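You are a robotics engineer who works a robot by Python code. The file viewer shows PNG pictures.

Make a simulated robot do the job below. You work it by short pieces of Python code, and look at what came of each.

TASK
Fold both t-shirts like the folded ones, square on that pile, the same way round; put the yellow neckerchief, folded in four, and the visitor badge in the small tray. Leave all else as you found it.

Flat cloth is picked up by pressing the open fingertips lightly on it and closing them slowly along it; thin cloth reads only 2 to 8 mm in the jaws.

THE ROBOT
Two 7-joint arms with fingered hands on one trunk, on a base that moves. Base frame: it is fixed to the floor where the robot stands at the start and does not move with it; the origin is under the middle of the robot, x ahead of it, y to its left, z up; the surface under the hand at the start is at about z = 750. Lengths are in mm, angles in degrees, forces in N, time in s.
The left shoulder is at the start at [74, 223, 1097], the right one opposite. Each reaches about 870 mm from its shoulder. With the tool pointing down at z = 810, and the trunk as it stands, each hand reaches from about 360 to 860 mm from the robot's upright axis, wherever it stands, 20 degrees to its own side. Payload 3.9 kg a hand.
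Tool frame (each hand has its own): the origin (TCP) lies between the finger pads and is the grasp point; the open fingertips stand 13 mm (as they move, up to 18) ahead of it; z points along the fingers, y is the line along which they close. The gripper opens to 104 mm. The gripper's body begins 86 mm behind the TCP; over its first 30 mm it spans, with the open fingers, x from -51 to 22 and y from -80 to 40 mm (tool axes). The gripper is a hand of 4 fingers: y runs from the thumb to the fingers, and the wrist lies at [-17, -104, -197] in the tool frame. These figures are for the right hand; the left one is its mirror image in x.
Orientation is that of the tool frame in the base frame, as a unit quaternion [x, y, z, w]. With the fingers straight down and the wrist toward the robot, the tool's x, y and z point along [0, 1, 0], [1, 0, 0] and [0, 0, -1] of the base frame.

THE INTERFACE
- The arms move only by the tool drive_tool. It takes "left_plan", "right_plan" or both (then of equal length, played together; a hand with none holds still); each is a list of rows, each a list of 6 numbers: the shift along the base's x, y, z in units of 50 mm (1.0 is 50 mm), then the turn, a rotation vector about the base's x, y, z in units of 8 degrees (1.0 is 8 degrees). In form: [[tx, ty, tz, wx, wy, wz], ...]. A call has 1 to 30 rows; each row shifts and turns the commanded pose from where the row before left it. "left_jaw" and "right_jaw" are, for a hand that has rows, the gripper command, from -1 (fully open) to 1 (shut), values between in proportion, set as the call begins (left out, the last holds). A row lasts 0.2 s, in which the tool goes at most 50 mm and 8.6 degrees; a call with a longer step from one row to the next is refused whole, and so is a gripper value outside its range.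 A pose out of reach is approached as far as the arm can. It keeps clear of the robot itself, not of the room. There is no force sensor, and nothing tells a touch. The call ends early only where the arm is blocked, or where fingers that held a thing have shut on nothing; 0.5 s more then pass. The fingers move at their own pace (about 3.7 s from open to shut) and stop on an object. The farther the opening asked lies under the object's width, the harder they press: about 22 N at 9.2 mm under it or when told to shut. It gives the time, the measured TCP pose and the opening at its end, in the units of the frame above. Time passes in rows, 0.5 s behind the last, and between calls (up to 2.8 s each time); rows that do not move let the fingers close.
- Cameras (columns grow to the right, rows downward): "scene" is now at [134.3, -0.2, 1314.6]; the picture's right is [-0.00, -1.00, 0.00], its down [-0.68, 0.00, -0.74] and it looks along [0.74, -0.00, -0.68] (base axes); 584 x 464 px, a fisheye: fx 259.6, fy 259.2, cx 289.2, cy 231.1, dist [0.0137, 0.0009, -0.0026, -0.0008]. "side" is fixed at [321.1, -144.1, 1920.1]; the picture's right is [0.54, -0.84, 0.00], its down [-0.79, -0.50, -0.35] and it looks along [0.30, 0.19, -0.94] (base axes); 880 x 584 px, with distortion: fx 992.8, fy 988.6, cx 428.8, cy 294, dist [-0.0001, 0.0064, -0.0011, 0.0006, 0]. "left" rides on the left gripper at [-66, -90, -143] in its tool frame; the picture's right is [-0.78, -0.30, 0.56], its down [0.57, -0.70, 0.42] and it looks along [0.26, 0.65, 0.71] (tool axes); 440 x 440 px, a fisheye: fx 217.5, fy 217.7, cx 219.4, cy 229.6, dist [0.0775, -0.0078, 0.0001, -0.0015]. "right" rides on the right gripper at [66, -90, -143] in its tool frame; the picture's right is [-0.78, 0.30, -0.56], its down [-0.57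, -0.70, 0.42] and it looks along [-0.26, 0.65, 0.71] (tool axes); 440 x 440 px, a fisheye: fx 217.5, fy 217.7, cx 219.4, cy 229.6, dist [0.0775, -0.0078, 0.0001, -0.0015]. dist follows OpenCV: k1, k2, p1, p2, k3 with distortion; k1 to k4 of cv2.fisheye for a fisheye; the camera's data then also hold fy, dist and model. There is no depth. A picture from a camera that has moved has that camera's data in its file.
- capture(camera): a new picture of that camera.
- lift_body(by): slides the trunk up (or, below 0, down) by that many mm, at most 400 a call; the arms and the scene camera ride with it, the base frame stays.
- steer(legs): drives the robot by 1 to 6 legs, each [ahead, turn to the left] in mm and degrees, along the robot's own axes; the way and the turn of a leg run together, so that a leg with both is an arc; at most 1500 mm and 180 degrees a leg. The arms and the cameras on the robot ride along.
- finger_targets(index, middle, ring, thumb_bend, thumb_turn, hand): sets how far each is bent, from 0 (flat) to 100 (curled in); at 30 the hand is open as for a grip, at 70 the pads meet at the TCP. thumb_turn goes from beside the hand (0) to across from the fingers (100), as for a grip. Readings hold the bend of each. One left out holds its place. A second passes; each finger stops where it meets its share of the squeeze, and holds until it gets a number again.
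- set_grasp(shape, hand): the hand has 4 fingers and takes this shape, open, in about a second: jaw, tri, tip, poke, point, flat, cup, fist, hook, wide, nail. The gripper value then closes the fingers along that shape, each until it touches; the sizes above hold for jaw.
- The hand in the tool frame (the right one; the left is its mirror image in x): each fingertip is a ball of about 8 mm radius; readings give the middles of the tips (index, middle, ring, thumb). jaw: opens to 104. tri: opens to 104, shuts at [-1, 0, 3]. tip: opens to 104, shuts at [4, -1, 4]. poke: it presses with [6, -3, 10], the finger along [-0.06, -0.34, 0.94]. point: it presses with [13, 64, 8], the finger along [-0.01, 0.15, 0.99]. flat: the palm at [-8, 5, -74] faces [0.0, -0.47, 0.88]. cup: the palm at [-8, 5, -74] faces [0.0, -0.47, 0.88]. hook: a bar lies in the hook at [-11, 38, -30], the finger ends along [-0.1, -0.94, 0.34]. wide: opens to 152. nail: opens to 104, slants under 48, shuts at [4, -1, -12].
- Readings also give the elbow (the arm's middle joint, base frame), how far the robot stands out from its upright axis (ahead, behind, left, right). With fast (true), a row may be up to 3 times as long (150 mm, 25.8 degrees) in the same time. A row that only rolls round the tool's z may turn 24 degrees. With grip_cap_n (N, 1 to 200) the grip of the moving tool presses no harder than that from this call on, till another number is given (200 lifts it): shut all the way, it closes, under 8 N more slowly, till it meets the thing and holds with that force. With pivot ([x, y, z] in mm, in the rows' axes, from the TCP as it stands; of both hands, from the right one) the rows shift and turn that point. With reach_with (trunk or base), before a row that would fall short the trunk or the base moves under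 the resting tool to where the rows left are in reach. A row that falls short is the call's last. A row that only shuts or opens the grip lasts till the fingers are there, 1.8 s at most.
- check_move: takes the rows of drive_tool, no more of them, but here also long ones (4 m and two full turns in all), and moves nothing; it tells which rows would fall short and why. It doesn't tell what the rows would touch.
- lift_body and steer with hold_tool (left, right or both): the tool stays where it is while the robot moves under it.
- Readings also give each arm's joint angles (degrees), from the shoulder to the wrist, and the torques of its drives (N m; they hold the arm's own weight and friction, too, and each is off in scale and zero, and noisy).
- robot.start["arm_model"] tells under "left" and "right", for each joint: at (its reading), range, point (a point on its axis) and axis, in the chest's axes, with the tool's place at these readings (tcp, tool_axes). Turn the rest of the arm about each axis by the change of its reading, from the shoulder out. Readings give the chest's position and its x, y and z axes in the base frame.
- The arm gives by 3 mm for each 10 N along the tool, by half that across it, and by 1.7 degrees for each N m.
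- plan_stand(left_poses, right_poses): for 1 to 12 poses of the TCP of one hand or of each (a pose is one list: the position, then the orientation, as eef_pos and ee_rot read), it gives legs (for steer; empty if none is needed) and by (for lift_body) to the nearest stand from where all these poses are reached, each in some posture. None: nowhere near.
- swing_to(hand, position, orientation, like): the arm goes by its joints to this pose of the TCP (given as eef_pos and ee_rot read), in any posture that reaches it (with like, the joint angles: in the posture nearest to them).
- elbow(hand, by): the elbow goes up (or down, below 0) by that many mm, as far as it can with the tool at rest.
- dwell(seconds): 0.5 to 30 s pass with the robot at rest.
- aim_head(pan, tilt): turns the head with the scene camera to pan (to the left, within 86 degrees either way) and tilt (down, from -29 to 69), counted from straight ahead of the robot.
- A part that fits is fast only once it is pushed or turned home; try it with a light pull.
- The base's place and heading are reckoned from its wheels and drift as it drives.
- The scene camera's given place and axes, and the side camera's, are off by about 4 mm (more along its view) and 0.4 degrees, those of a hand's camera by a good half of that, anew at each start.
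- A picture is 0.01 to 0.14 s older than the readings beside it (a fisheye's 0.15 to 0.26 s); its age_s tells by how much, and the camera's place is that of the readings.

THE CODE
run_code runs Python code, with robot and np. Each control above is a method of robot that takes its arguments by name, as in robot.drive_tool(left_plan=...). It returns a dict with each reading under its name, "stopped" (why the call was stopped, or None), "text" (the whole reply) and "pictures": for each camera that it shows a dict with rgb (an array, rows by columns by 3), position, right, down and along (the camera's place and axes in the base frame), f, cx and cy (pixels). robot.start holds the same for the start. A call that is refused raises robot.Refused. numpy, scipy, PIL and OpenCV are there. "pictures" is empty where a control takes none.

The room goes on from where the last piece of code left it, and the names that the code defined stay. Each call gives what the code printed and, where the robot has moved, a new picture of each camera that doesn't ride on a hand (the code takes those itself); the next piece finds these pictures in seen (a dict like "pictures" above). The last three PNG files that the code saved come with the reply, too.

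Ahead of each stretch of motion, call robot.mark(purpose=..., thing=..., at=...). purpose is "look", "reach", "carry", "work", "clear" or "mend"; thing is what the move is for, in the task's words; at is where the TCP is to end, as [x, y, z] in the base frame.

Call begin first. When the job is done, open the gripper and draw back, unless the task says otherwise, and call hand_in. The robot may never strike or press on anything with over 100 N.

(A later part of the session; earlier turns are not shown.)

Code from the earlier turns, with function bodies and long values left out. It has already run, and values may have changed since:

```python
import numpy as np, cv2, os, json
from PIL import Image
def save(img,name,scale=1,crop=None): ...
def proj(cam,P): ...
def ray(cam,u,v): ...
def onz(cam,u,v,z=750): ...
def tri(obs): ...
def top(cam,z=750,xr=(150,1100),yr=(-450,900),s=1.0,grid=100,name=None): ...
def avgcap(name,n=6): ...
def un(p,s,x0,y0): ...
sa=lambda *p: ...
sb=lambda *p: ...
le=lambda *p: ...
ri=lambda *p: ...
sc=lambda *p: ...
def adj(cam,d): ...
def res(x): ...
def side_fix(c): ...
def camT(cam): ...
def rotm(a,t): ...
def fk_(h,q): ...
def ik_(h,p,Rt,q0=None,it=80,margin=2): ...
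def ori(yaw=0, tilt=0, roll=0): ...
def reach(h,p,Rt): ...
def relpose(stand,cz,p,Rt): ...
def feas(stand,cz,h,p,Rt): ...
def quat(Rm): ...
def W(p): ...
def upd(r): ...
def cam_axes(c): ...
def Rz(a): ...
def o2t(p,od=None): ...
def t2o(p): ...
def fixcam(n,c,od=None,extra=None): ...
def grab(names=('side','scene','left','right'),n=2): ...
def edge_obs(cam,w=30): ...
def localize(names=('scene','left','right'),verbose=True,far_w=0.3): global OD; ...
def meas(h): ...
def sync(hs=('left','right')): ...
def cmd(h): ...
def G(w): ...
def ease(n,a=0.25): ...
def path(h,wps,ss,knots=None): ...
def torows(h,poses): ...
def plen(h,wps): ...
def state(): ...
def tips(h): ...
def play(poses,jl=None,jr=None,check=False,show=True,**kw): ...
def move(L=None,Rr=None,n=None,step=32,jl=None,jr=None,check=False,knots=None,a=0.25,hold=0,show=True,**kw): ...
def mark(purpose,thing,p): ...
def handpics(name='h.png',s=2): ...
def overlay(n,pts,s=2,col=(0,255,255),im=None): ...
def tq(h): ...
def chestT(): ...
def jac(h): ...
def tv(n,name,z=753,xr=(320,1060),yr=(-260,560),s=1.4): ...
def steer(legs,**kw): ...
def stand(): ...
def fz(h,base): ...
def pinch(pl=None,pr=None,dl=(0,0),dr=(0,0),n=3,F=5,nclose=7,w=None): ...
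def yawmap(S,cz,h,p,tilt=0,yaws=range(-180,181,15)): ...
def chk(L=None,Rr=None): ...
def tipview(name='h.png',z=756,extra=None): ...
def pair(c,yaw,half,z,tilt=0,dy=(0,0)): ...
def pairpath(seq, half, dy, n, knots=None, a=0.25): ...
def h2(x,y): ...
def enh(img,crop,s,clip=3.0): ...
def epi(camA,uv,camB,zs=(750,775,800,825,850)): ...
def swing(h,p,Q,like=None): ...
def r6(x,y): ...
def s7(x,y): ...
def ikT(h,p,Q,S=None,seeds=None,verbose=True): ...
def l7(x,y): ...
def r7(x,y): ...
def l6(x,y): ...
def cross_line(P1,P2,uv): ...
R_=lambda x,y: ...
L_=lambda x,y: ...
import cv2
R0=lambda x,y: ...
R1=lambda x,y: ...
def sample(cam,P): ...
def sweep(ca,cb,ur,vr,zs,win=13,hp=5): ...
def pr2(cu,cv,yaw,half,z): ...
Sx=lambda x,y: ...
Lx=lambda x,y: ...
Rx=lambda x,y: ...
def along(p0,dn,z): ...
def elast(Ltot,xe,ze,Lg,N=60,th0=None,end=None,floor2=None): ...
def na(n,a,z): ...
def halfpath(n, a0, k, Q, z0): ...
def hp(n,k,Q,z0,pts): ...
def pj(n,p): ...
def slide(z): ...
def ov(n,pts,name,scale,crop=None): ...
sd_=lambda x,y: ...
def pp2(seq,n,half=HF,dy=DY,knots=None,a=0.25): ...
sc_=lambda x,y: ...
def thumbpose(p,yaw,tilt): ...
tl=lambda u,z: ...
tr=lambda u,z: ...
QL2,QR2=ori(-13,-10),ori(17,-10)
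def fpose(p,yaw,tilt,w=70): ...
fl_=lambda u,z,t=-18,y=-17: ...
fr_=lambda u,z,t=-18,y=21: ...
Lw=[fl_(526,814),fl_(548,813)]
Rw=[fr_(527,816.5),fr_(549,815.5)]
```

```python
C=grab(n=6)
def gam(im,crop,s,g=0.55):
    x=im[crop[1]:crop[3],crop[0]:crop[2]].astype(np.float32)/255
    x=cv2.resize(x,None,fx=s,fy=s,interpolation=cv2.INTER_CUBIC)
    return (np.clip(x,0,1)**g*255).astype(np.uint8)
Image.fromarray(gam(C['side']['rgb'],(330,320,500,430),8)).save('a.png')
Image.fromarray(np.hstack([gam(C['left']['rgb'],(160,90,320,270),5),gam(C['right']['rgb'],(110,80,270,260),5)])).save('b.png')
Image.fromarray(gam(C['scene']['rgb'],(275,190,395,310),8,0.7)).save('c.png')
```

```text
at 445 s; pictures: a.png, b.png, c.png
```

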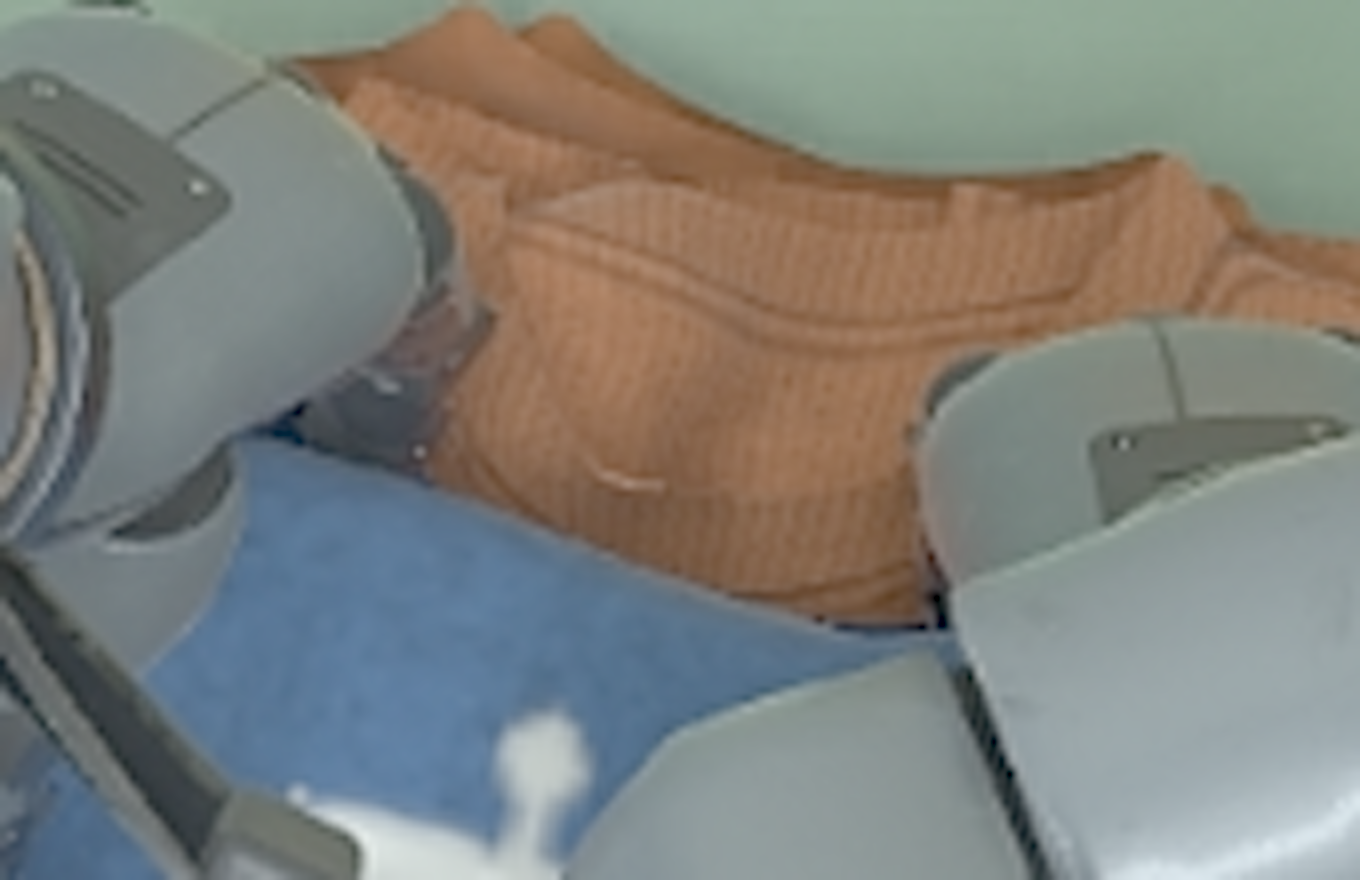

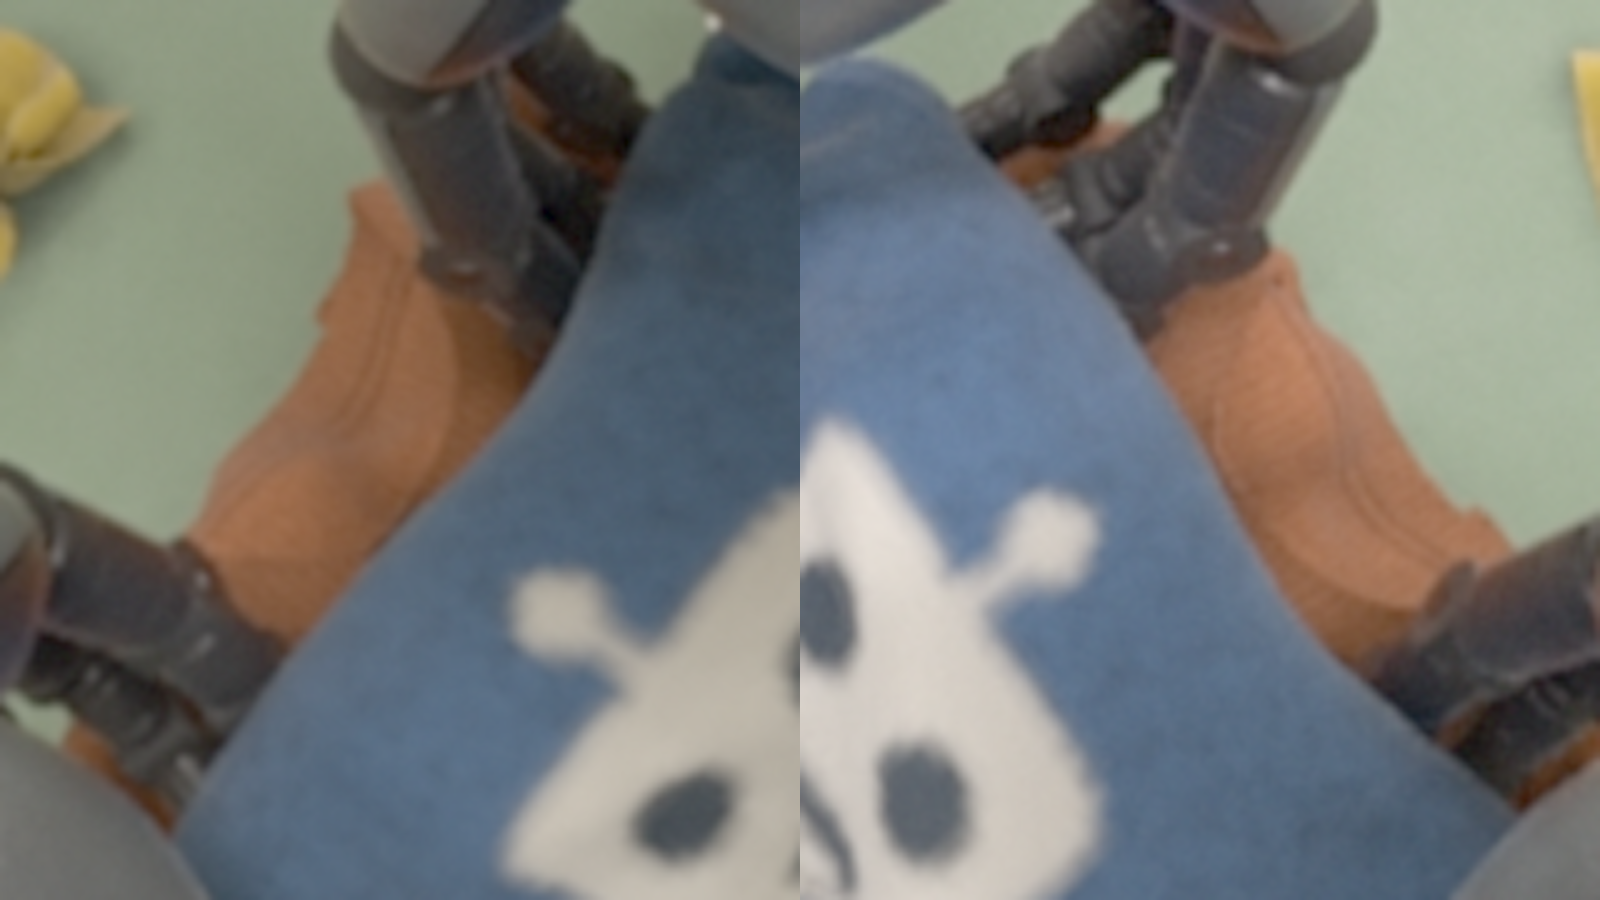

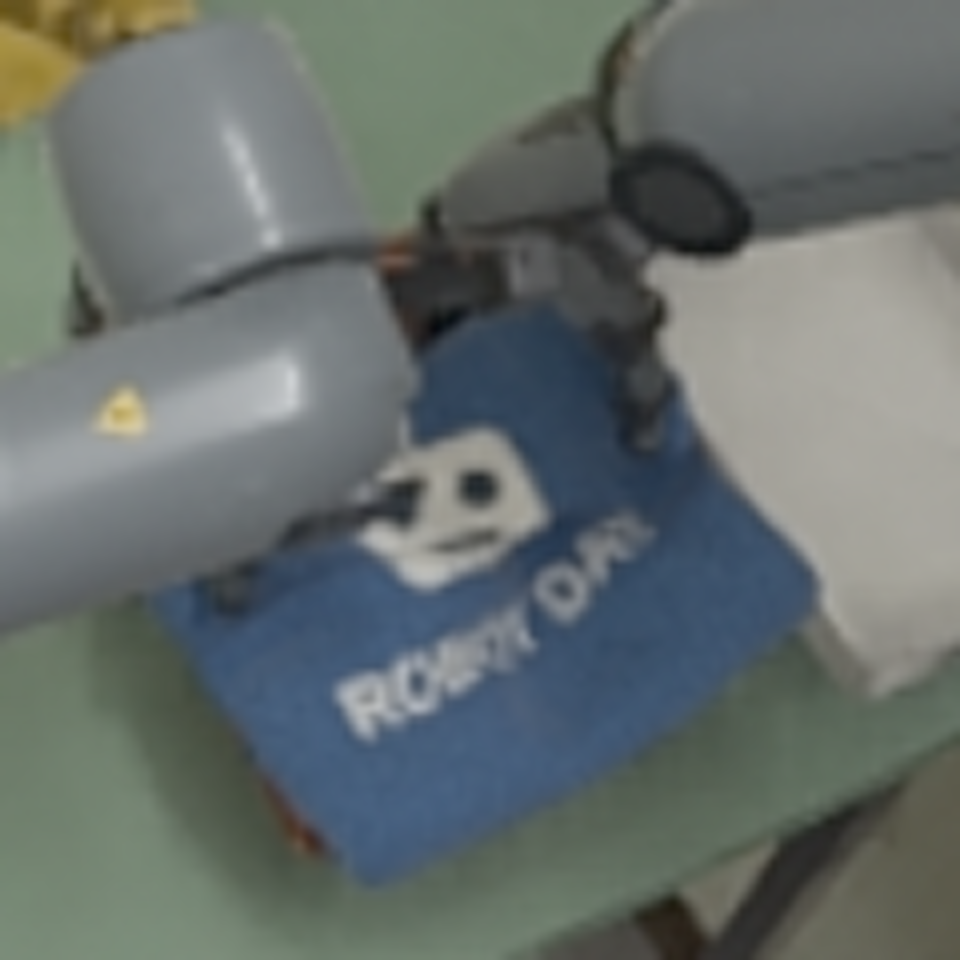

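```python
mark('look','blue t-shirt collar',(680,-35,850))
Lw=[((514,-52,868),ori(-18,-14)),((590,-25,895),ori(-55,2)),((680,-35,850),ori(-108,20))]
Rw=[((524,-198,870),ori(21,-14)),((560,-215,900),ori(21,-6)),((600,-225,905),ori(21,0))]
if chk(Lw,Rw):
    move(L=Lw,Rr=Rw,n=16,knots=[0,0.16,0.52,1])
    C=grab(n=4)
    Image.fromarray(gam(C['left']['rgb'],(150,100,440,390),4,0.7)).save('a.png')
    tv('side','t.png',z=820,xr=(340,680),yr=(-280,20),s=3)
    handpics('h.png')
```

```text
every row is in reach
Traceback (most recent call last):
  File "code169", line 5, in <module>
    move(L=Lw,Rr=Rw,n=16,knots=[0,0.16,0.52,1])
    ~~~~^^^^^^^^^^^^^^^^^^^^^^^^^^^^^^^^^^^^^^^
  File "code13", line 58, in move
    return play({h:path(h,w[h],ss,knots) for h in w},jl,jr,check,show,**kw)
  File "code13", line 48, in play
    r=upd(robot.drive_tool(**a,**kw)); LAST['txt']=r['text']
          ~~~~~~~~~~~~~~~~^^^^^^^^^^
Refused: row 9 steps farther than a row can; nothing moved
at 445 s; pictures: scene, side
```

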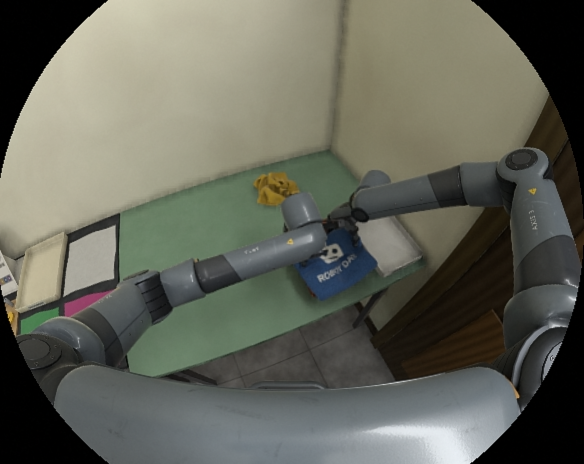

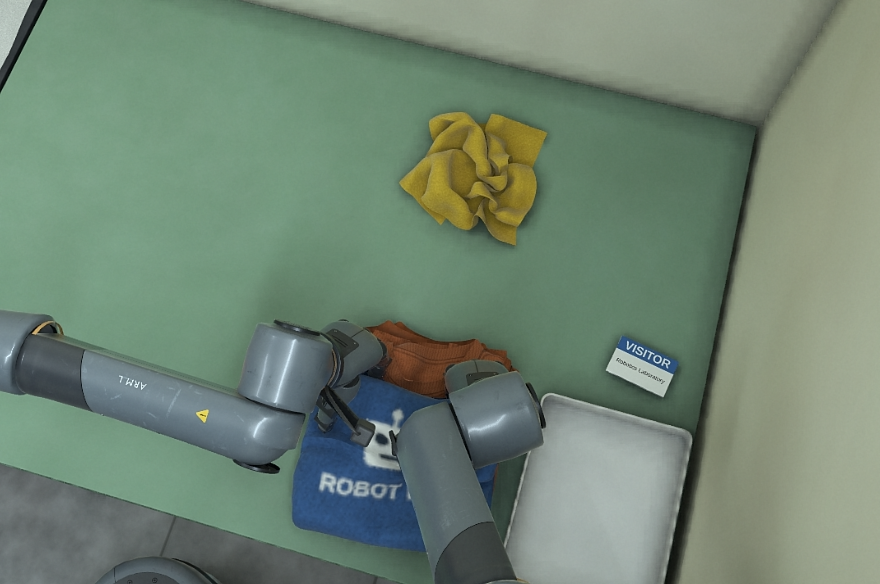

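```python
sync()
move(L=Lw,Rr=Rw,n=20,knots=[0,0.14,0.5,1],a=0.2)
C=grab(n=4)
Image.fromarray(gam(C['left']['rgb'],(150,100,440,390),4,0.7)).save('a.png')
tv('side','t.png',z=820,xr=(340,680),yr=(-280,20),s=3)
handpics('h.png')
```

```text
left [679.9 -35.3 850.3] err [-0.1 -0.3  0.3] rot err 0.3 w 71.3 q [58.8, 20.3, -42.6, 34.0, 112.1, -65.3, -86.9] tq [20.01, 5.43, 3.88, 4.6, 0.45, 0.08, 0.1]
right [ 600.  -225.   904.1] err [-0.  -0.  -0.9] rot err 0.8 w 70.2 q [84.5, 54.7, -106.0, 84.9, 103.3, -21.7, -4.3] tq [17.83, 5.04, 7.66, -0.7, -1.01, 0.78, 0.07]
at 449 s; pictures: scene, side, a.png, t.png, h.png
```

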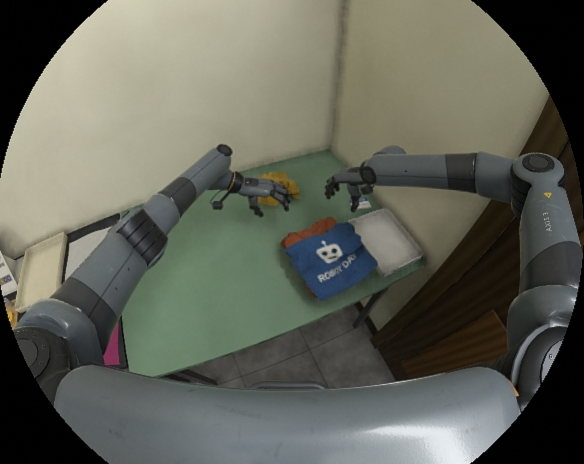

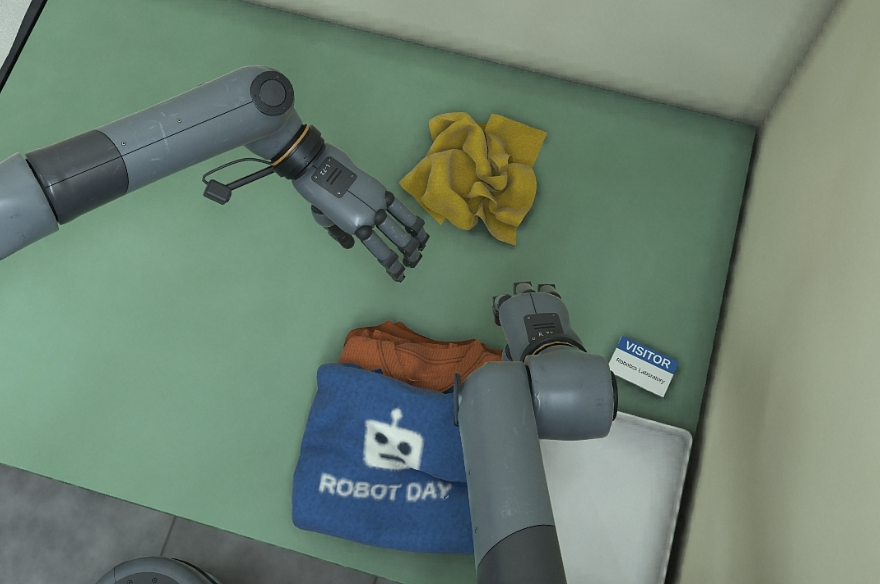

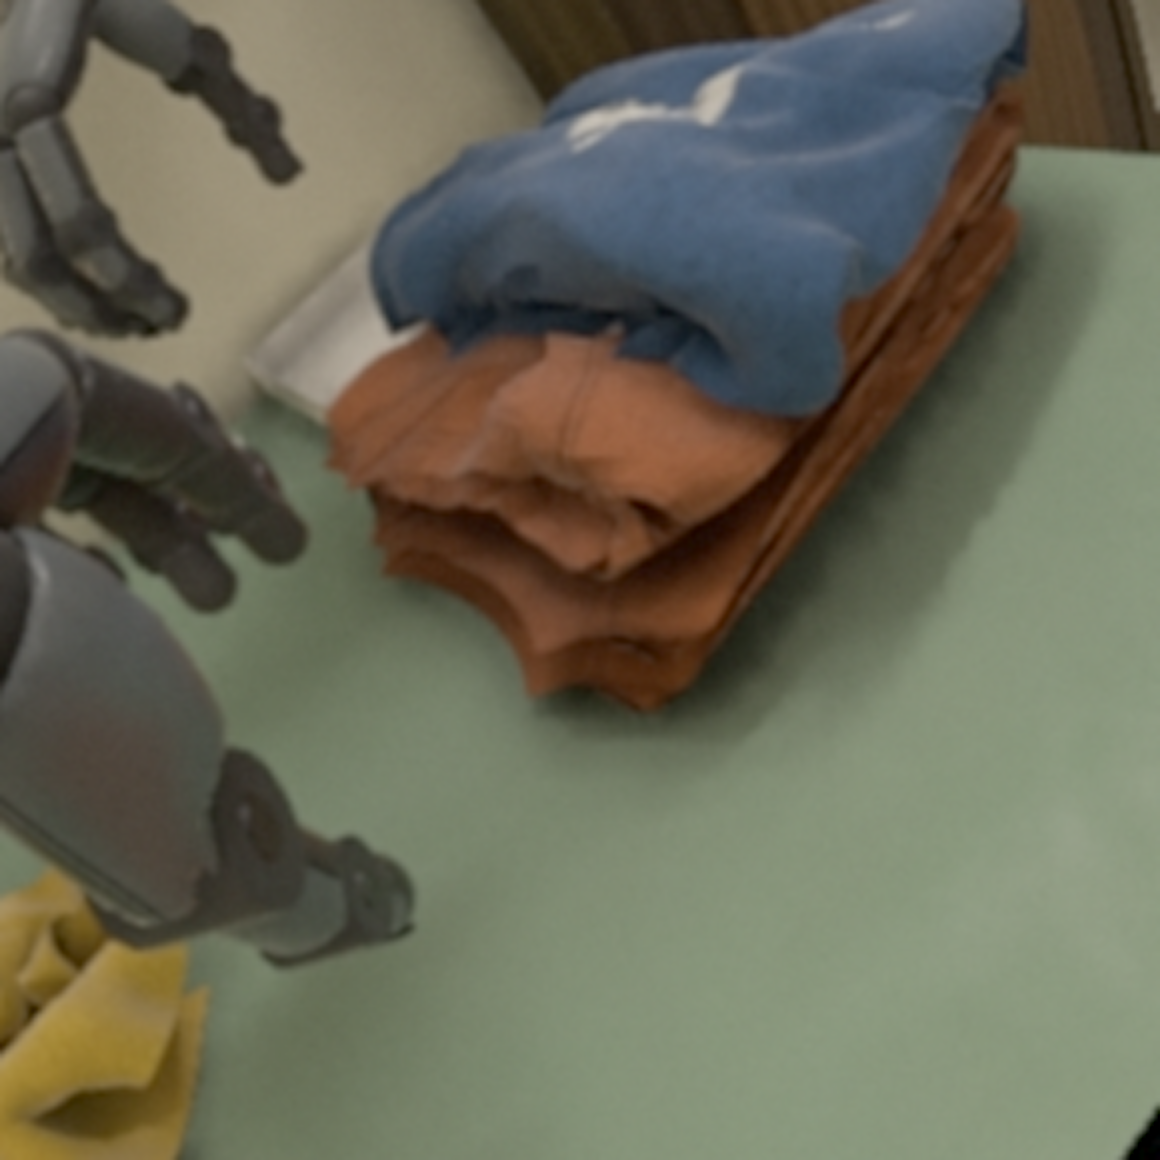

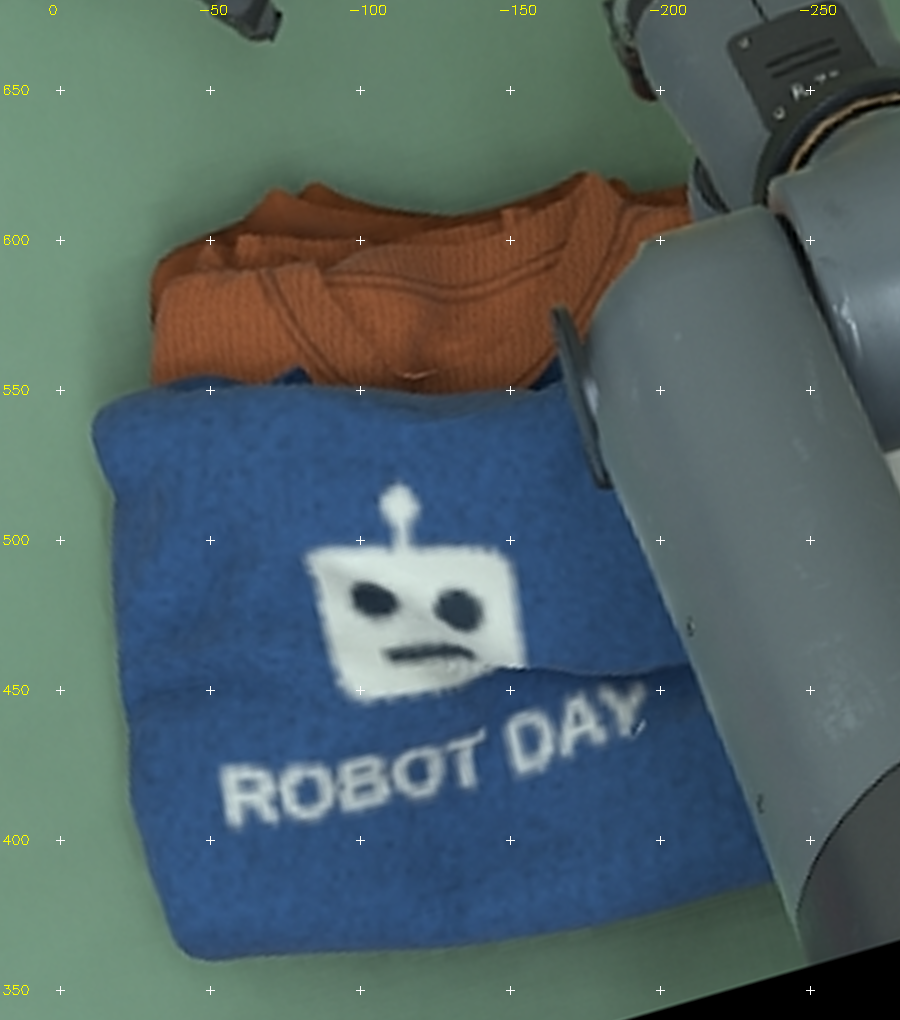

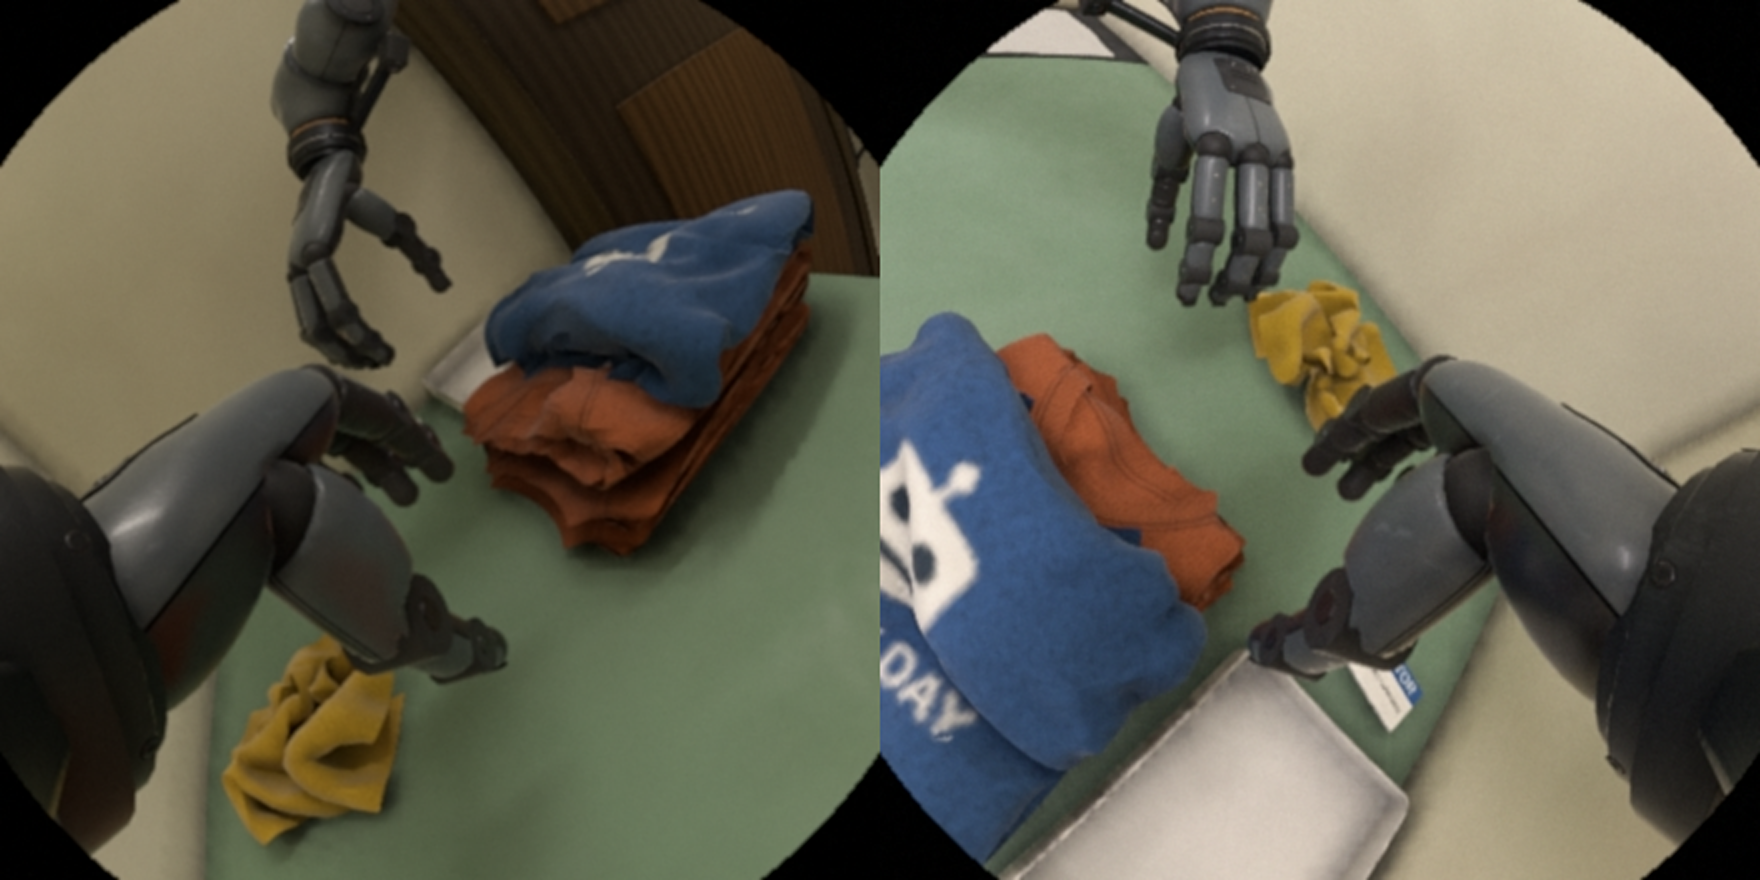

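```python
Image.fromarray(gam(C['left']['rgb'],(220,130,380,290),7,0.7)).save('a.png')
Image.fromarray(gam(C['right']['rgb'],(20,140,200,330),6,0.7)).save('b.png')
Image.fromarray(gam(C['side']['rgb'],(300,305,480,425),7,0.8)).save('c.png')
for n in C: print(n,np.round(C[n]['position']))
```

```text
side [ 267. -229. 1919.]
scene [ 160.  139. 1450.]
left [659. 110. 957.]
right [ 493. -198. 1048.]
at 449 s; pictures: a.png, b.png, c.png
```

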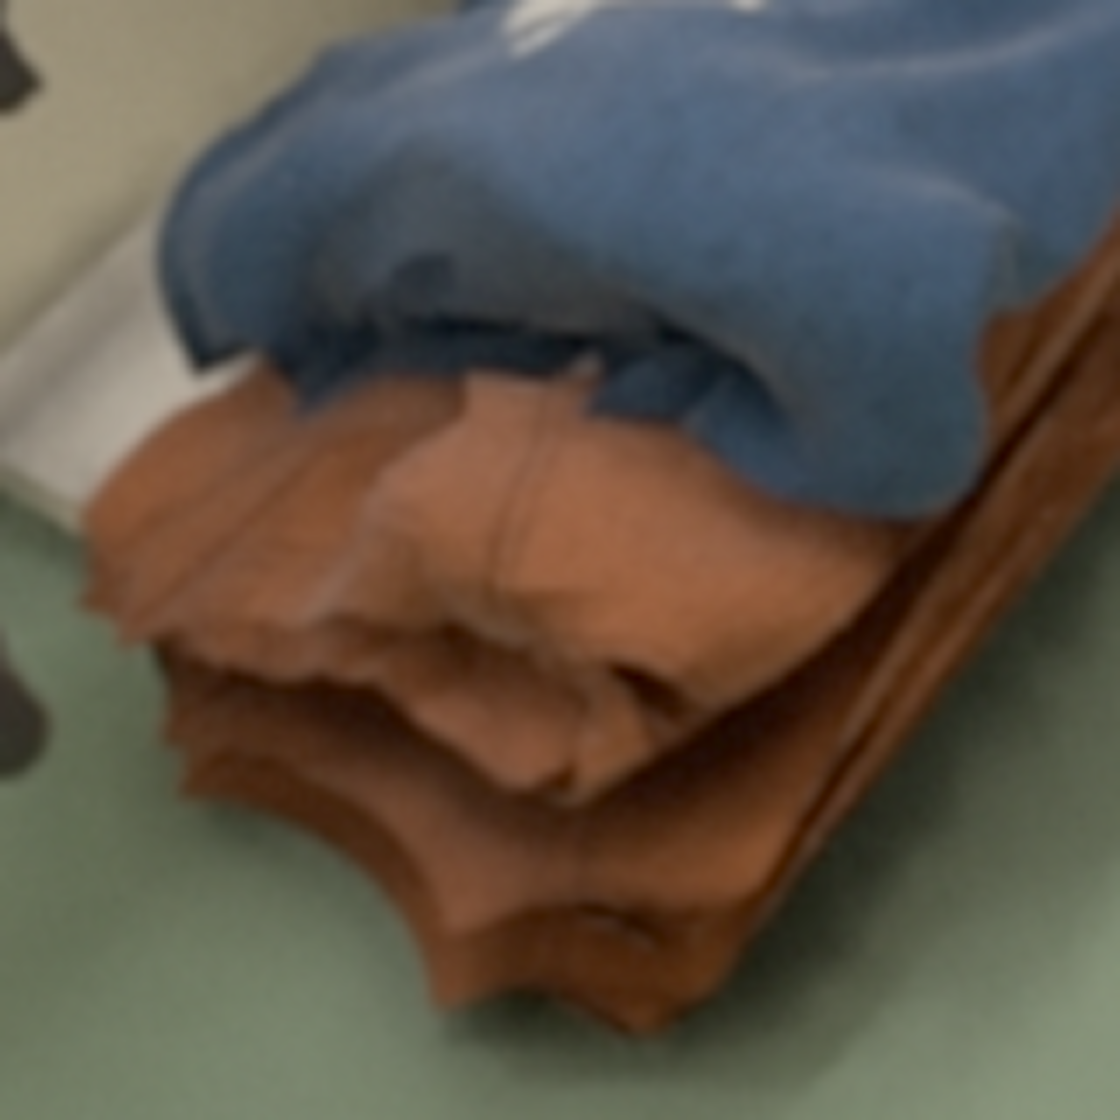

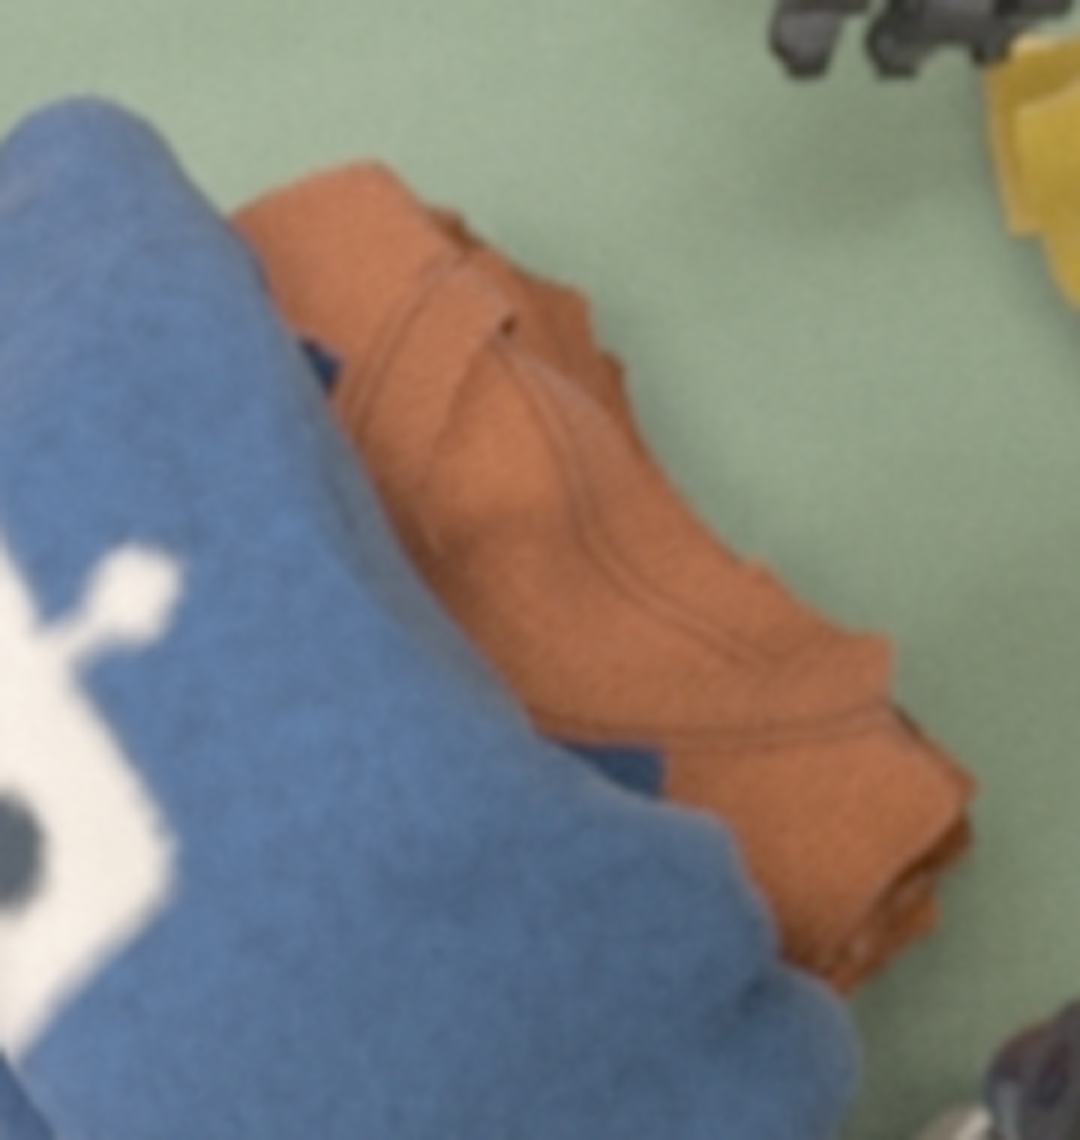

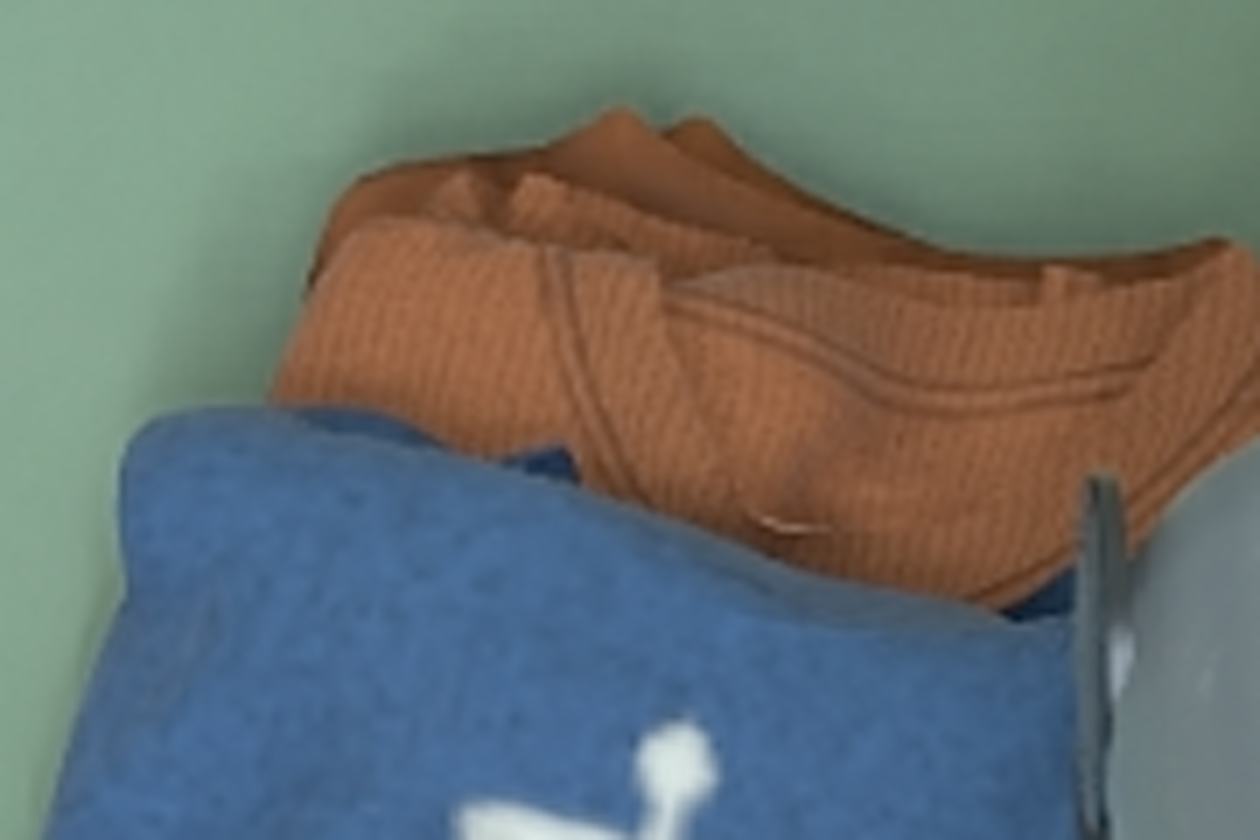

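```python
la=lambda x,y: un((x,y),7,220,130); rb=lambda x,y: un((x,y),6,20,140); sc2=lambda x,y: un((x,y),7,300,305)
print('Lpeak',tri([(C['left'],*la(585,412)),(C['side'],*sc2(562,448))]),tri([(C['left'],*la(585,412)),(C['right'],*rb(340,365))]))
print('Rpeak',tri([(C['left'],*la(302,415)),(C['right'],*rb(663,748))]))
print('ball',tri([(C['left'],*la(530,30)),(C['side'],*sc2(677,763))]),tri([(C['right'],*rb(133,592)),(C['side'],*sc2(677,763))]))
print('orange band',tri([(C['left'],*la(492,590)),(C['side'],*sc2(548,255))]))
print('orange Rpeak',tri([(C['left'],*la(125,640)),(C['side'],*sc2(1232,245))]))
print('Lcorner crest',tri([(C['left'],*la(1005,225)),(C['side'],*sc2(125,560))]))
print('Lcorner front',tri([(C['left'],*la(975,470)),(C['side'],*sc2(140,425))]))
for z in (830,845,860): print(z,np.round(onz(C['right'],*rb(80,97),z)),np.round(onz(C['right'],*rb(860,1060),z)),np.round(onz(C['right'],*rb(725,825),z)), np.round(onz(C['left'],*la(200,160),z)))
```

```text
Lpeak (array([556.76, -81.07, 827.08]), array([1.3, 1.3])) (array([561.1 , -82.11, 828.13]), array([3., 3.]))
Rpeak (array([ 572.29, -171.28,  819.81]), array([4.4, 4.4]))
ball (array([ 503.59, -119.1 ,  865.53]), array([2.2, 2.2])) (array([ 508.01, -115.02,  850.24]), array([3., 3.]))
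orange band (array([590.04, -69.07, 824.2 ]), array([2.7, 2.7]))
orange Rpeak (array([ 626.9 , -175.37,  806.69]), array([0.5, 0.5]))
Lcorner crest (array([516.48, -21.5 , 838.41]), array([2., 2.]))
Lcorner front (array([543.93, -13.82, 820.94]), array([3.1, 3.1]))
830 [544.  -8. 830.] [ 566. -236.  830.] [ 573. -191.  830.] [ 497. -319.  830.]
845 [540. -21. 845.] [ 561. -234.  845.] [ 568. -191.  845.] [ 516. -268.  845.]
860 [537. -34. 860.] [ 556. -231.  860.] [ 562. -192.  860.] [ 535. -218.  860.]
at 449 s; pictures: none, as the robot has not moved
```

```python
mark('mend','blue t-shirt',(530,-126,828))
QL,QR=ori(-16,6),ori(19,4)
Lw=[((610,-35,895),ori(-62,10)),((530,-56,885),ori(-20,6)),((524,-58,860),QL),((524,-58,829),QL)]
Rw=[((570,-210,900),ori(20,2)),((540,-196,886),QR),((536,-194,860),QR),((536,-194,829),QR)]
if chk(Lw,Rw):
    move(L=Lw,Rr=Rw,n=21,knots=[0,0.4,0.76,0.87,1],a=0.2,jl=G(66),jr=G(68))
    C=grab()
    tv('side','t.png',z=820,xr=(340,680),yr=(-280,20),s=3)
    handpics('h.png'); print(tips('left'),tips('right'))
```

```text
every row is in reach
left [523.4 -58.3 829.5] err [-0.6 -0.3  0.5] rot err 0.1 w 64.1 q [31.8, 17.4, -67.0, 91.9, -7.0, -80.1, 83.8] tq [11.96, -1.06, 5.13, 5.92, -1.24, -0.03, -0.01]
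right [ 536.1 -193.6  830.4] err [0.1 0.4 1.4] rot err 0.5 w 68.4 q [64.3, 61.4, -100.1, 96.3, 45.4, -12.8, 39.8] tq [12.76, 4.76, 5.77, 1.62, -0.66, 0.27, 0.03]
[[559.56 -78.97 829.09]
 [566.21 -58.93 829.44]
 [571.74 -38.56 832.39]
 [483.27 -46.66 823.26]] [[ 572.23 -168.9   829.42]
 [ 579.68 -190.13  828.85]
 [ 586.09 -210.54  833.33]
 [ 495.4  -207.08  823.96]]
at 455 s; pictures: scene, side, t.png, h.png
```

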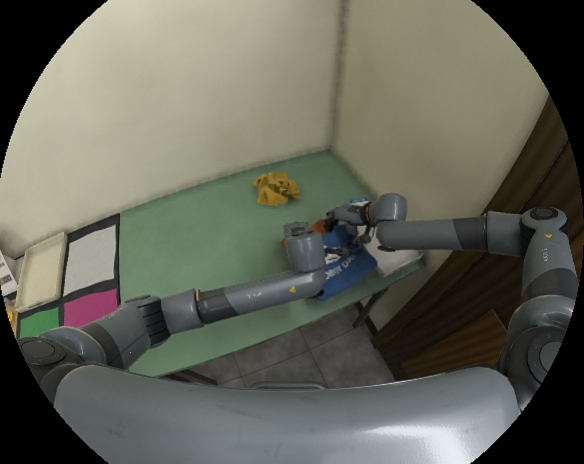

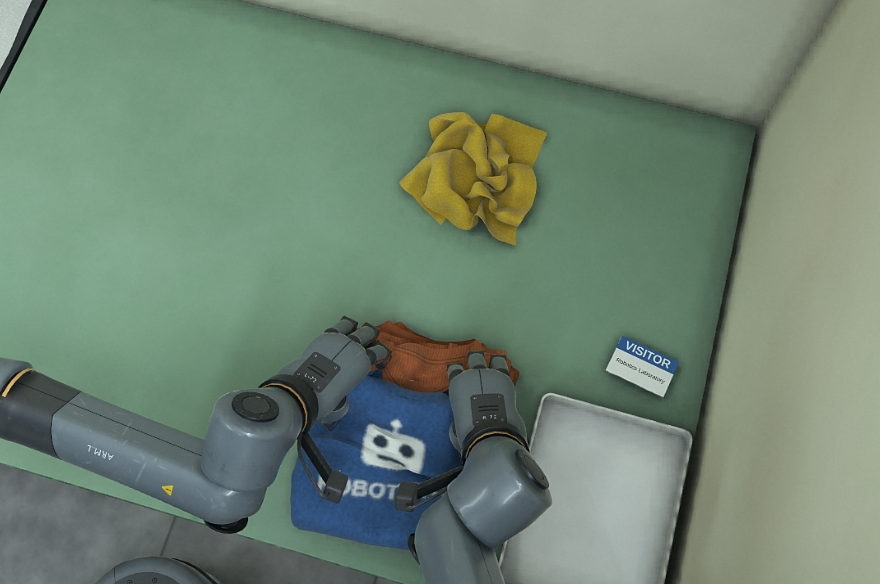

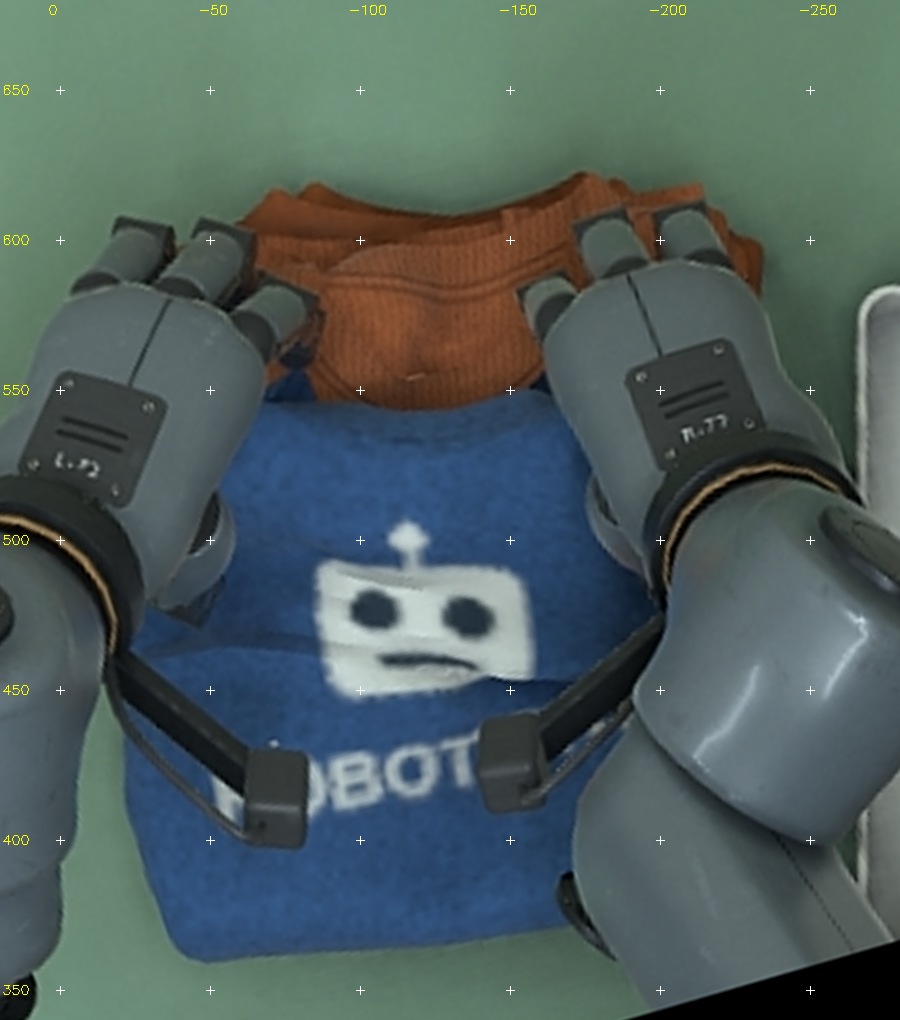

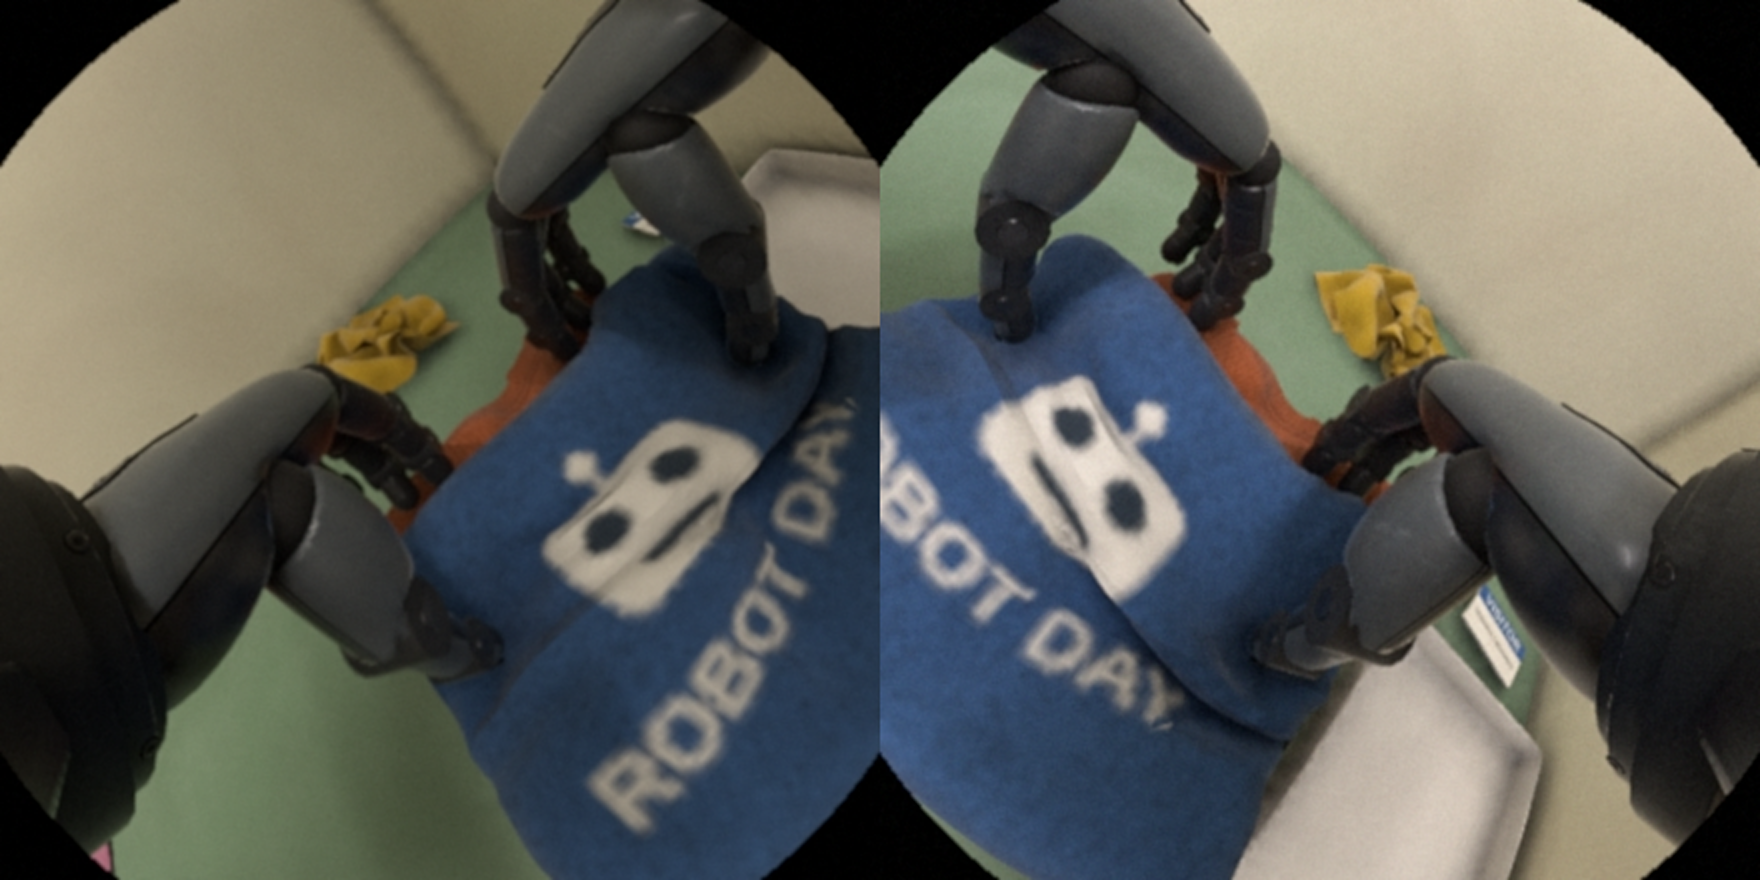

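```python
move(L=[((534,-59,828),ori(-16,3))],Rr=[((546,-193,829),ori(19,2))],n=10,jl=1,jr=1,hold=4,a=0.15)
C=grab()
tv('side','t.png',z=820,xr=(340,680),yr=(-280,20),s=3)
handpics('h.png'); print(tips('left'),tips('right'))
```

```text
left [533.5 -58.9 828.3] err [-0.5  0.1  0.3] rot err 0.2 w 0.0 q [33.0, 16.9, -65.0, 90.2, -3.0, -79.9, 81.2] tq [12.55, -1.09, 5.43, 5.48, -1.37, -0.17, -0.01]
right [ 545.5 -192.3  828.3] err [-0.5  0.7 -0.7] rot err 0.4 w 7.6 q [68.7, 58.7, -104.2, 94.0, 51.4, -13.1, 37.9] tq [14.47, 5.09, 7.18, -0.15, -0.97, 0.55, 0.06]
[[536.71 -67.11 824.14]
 [540.49 -49.46 822.95]
 [542.31 -31.38 827.66]
 [516.97 -53.43 824.49]] [[ 539.38 -187.51  827.37]
 [ 544.6  -204.65  825.58]
 [ 555.47 -219.19  828.46]
 [ 517.28 -201.39  823.97]]
at 458 s; pictures: scene, side, t.png, h.png
```

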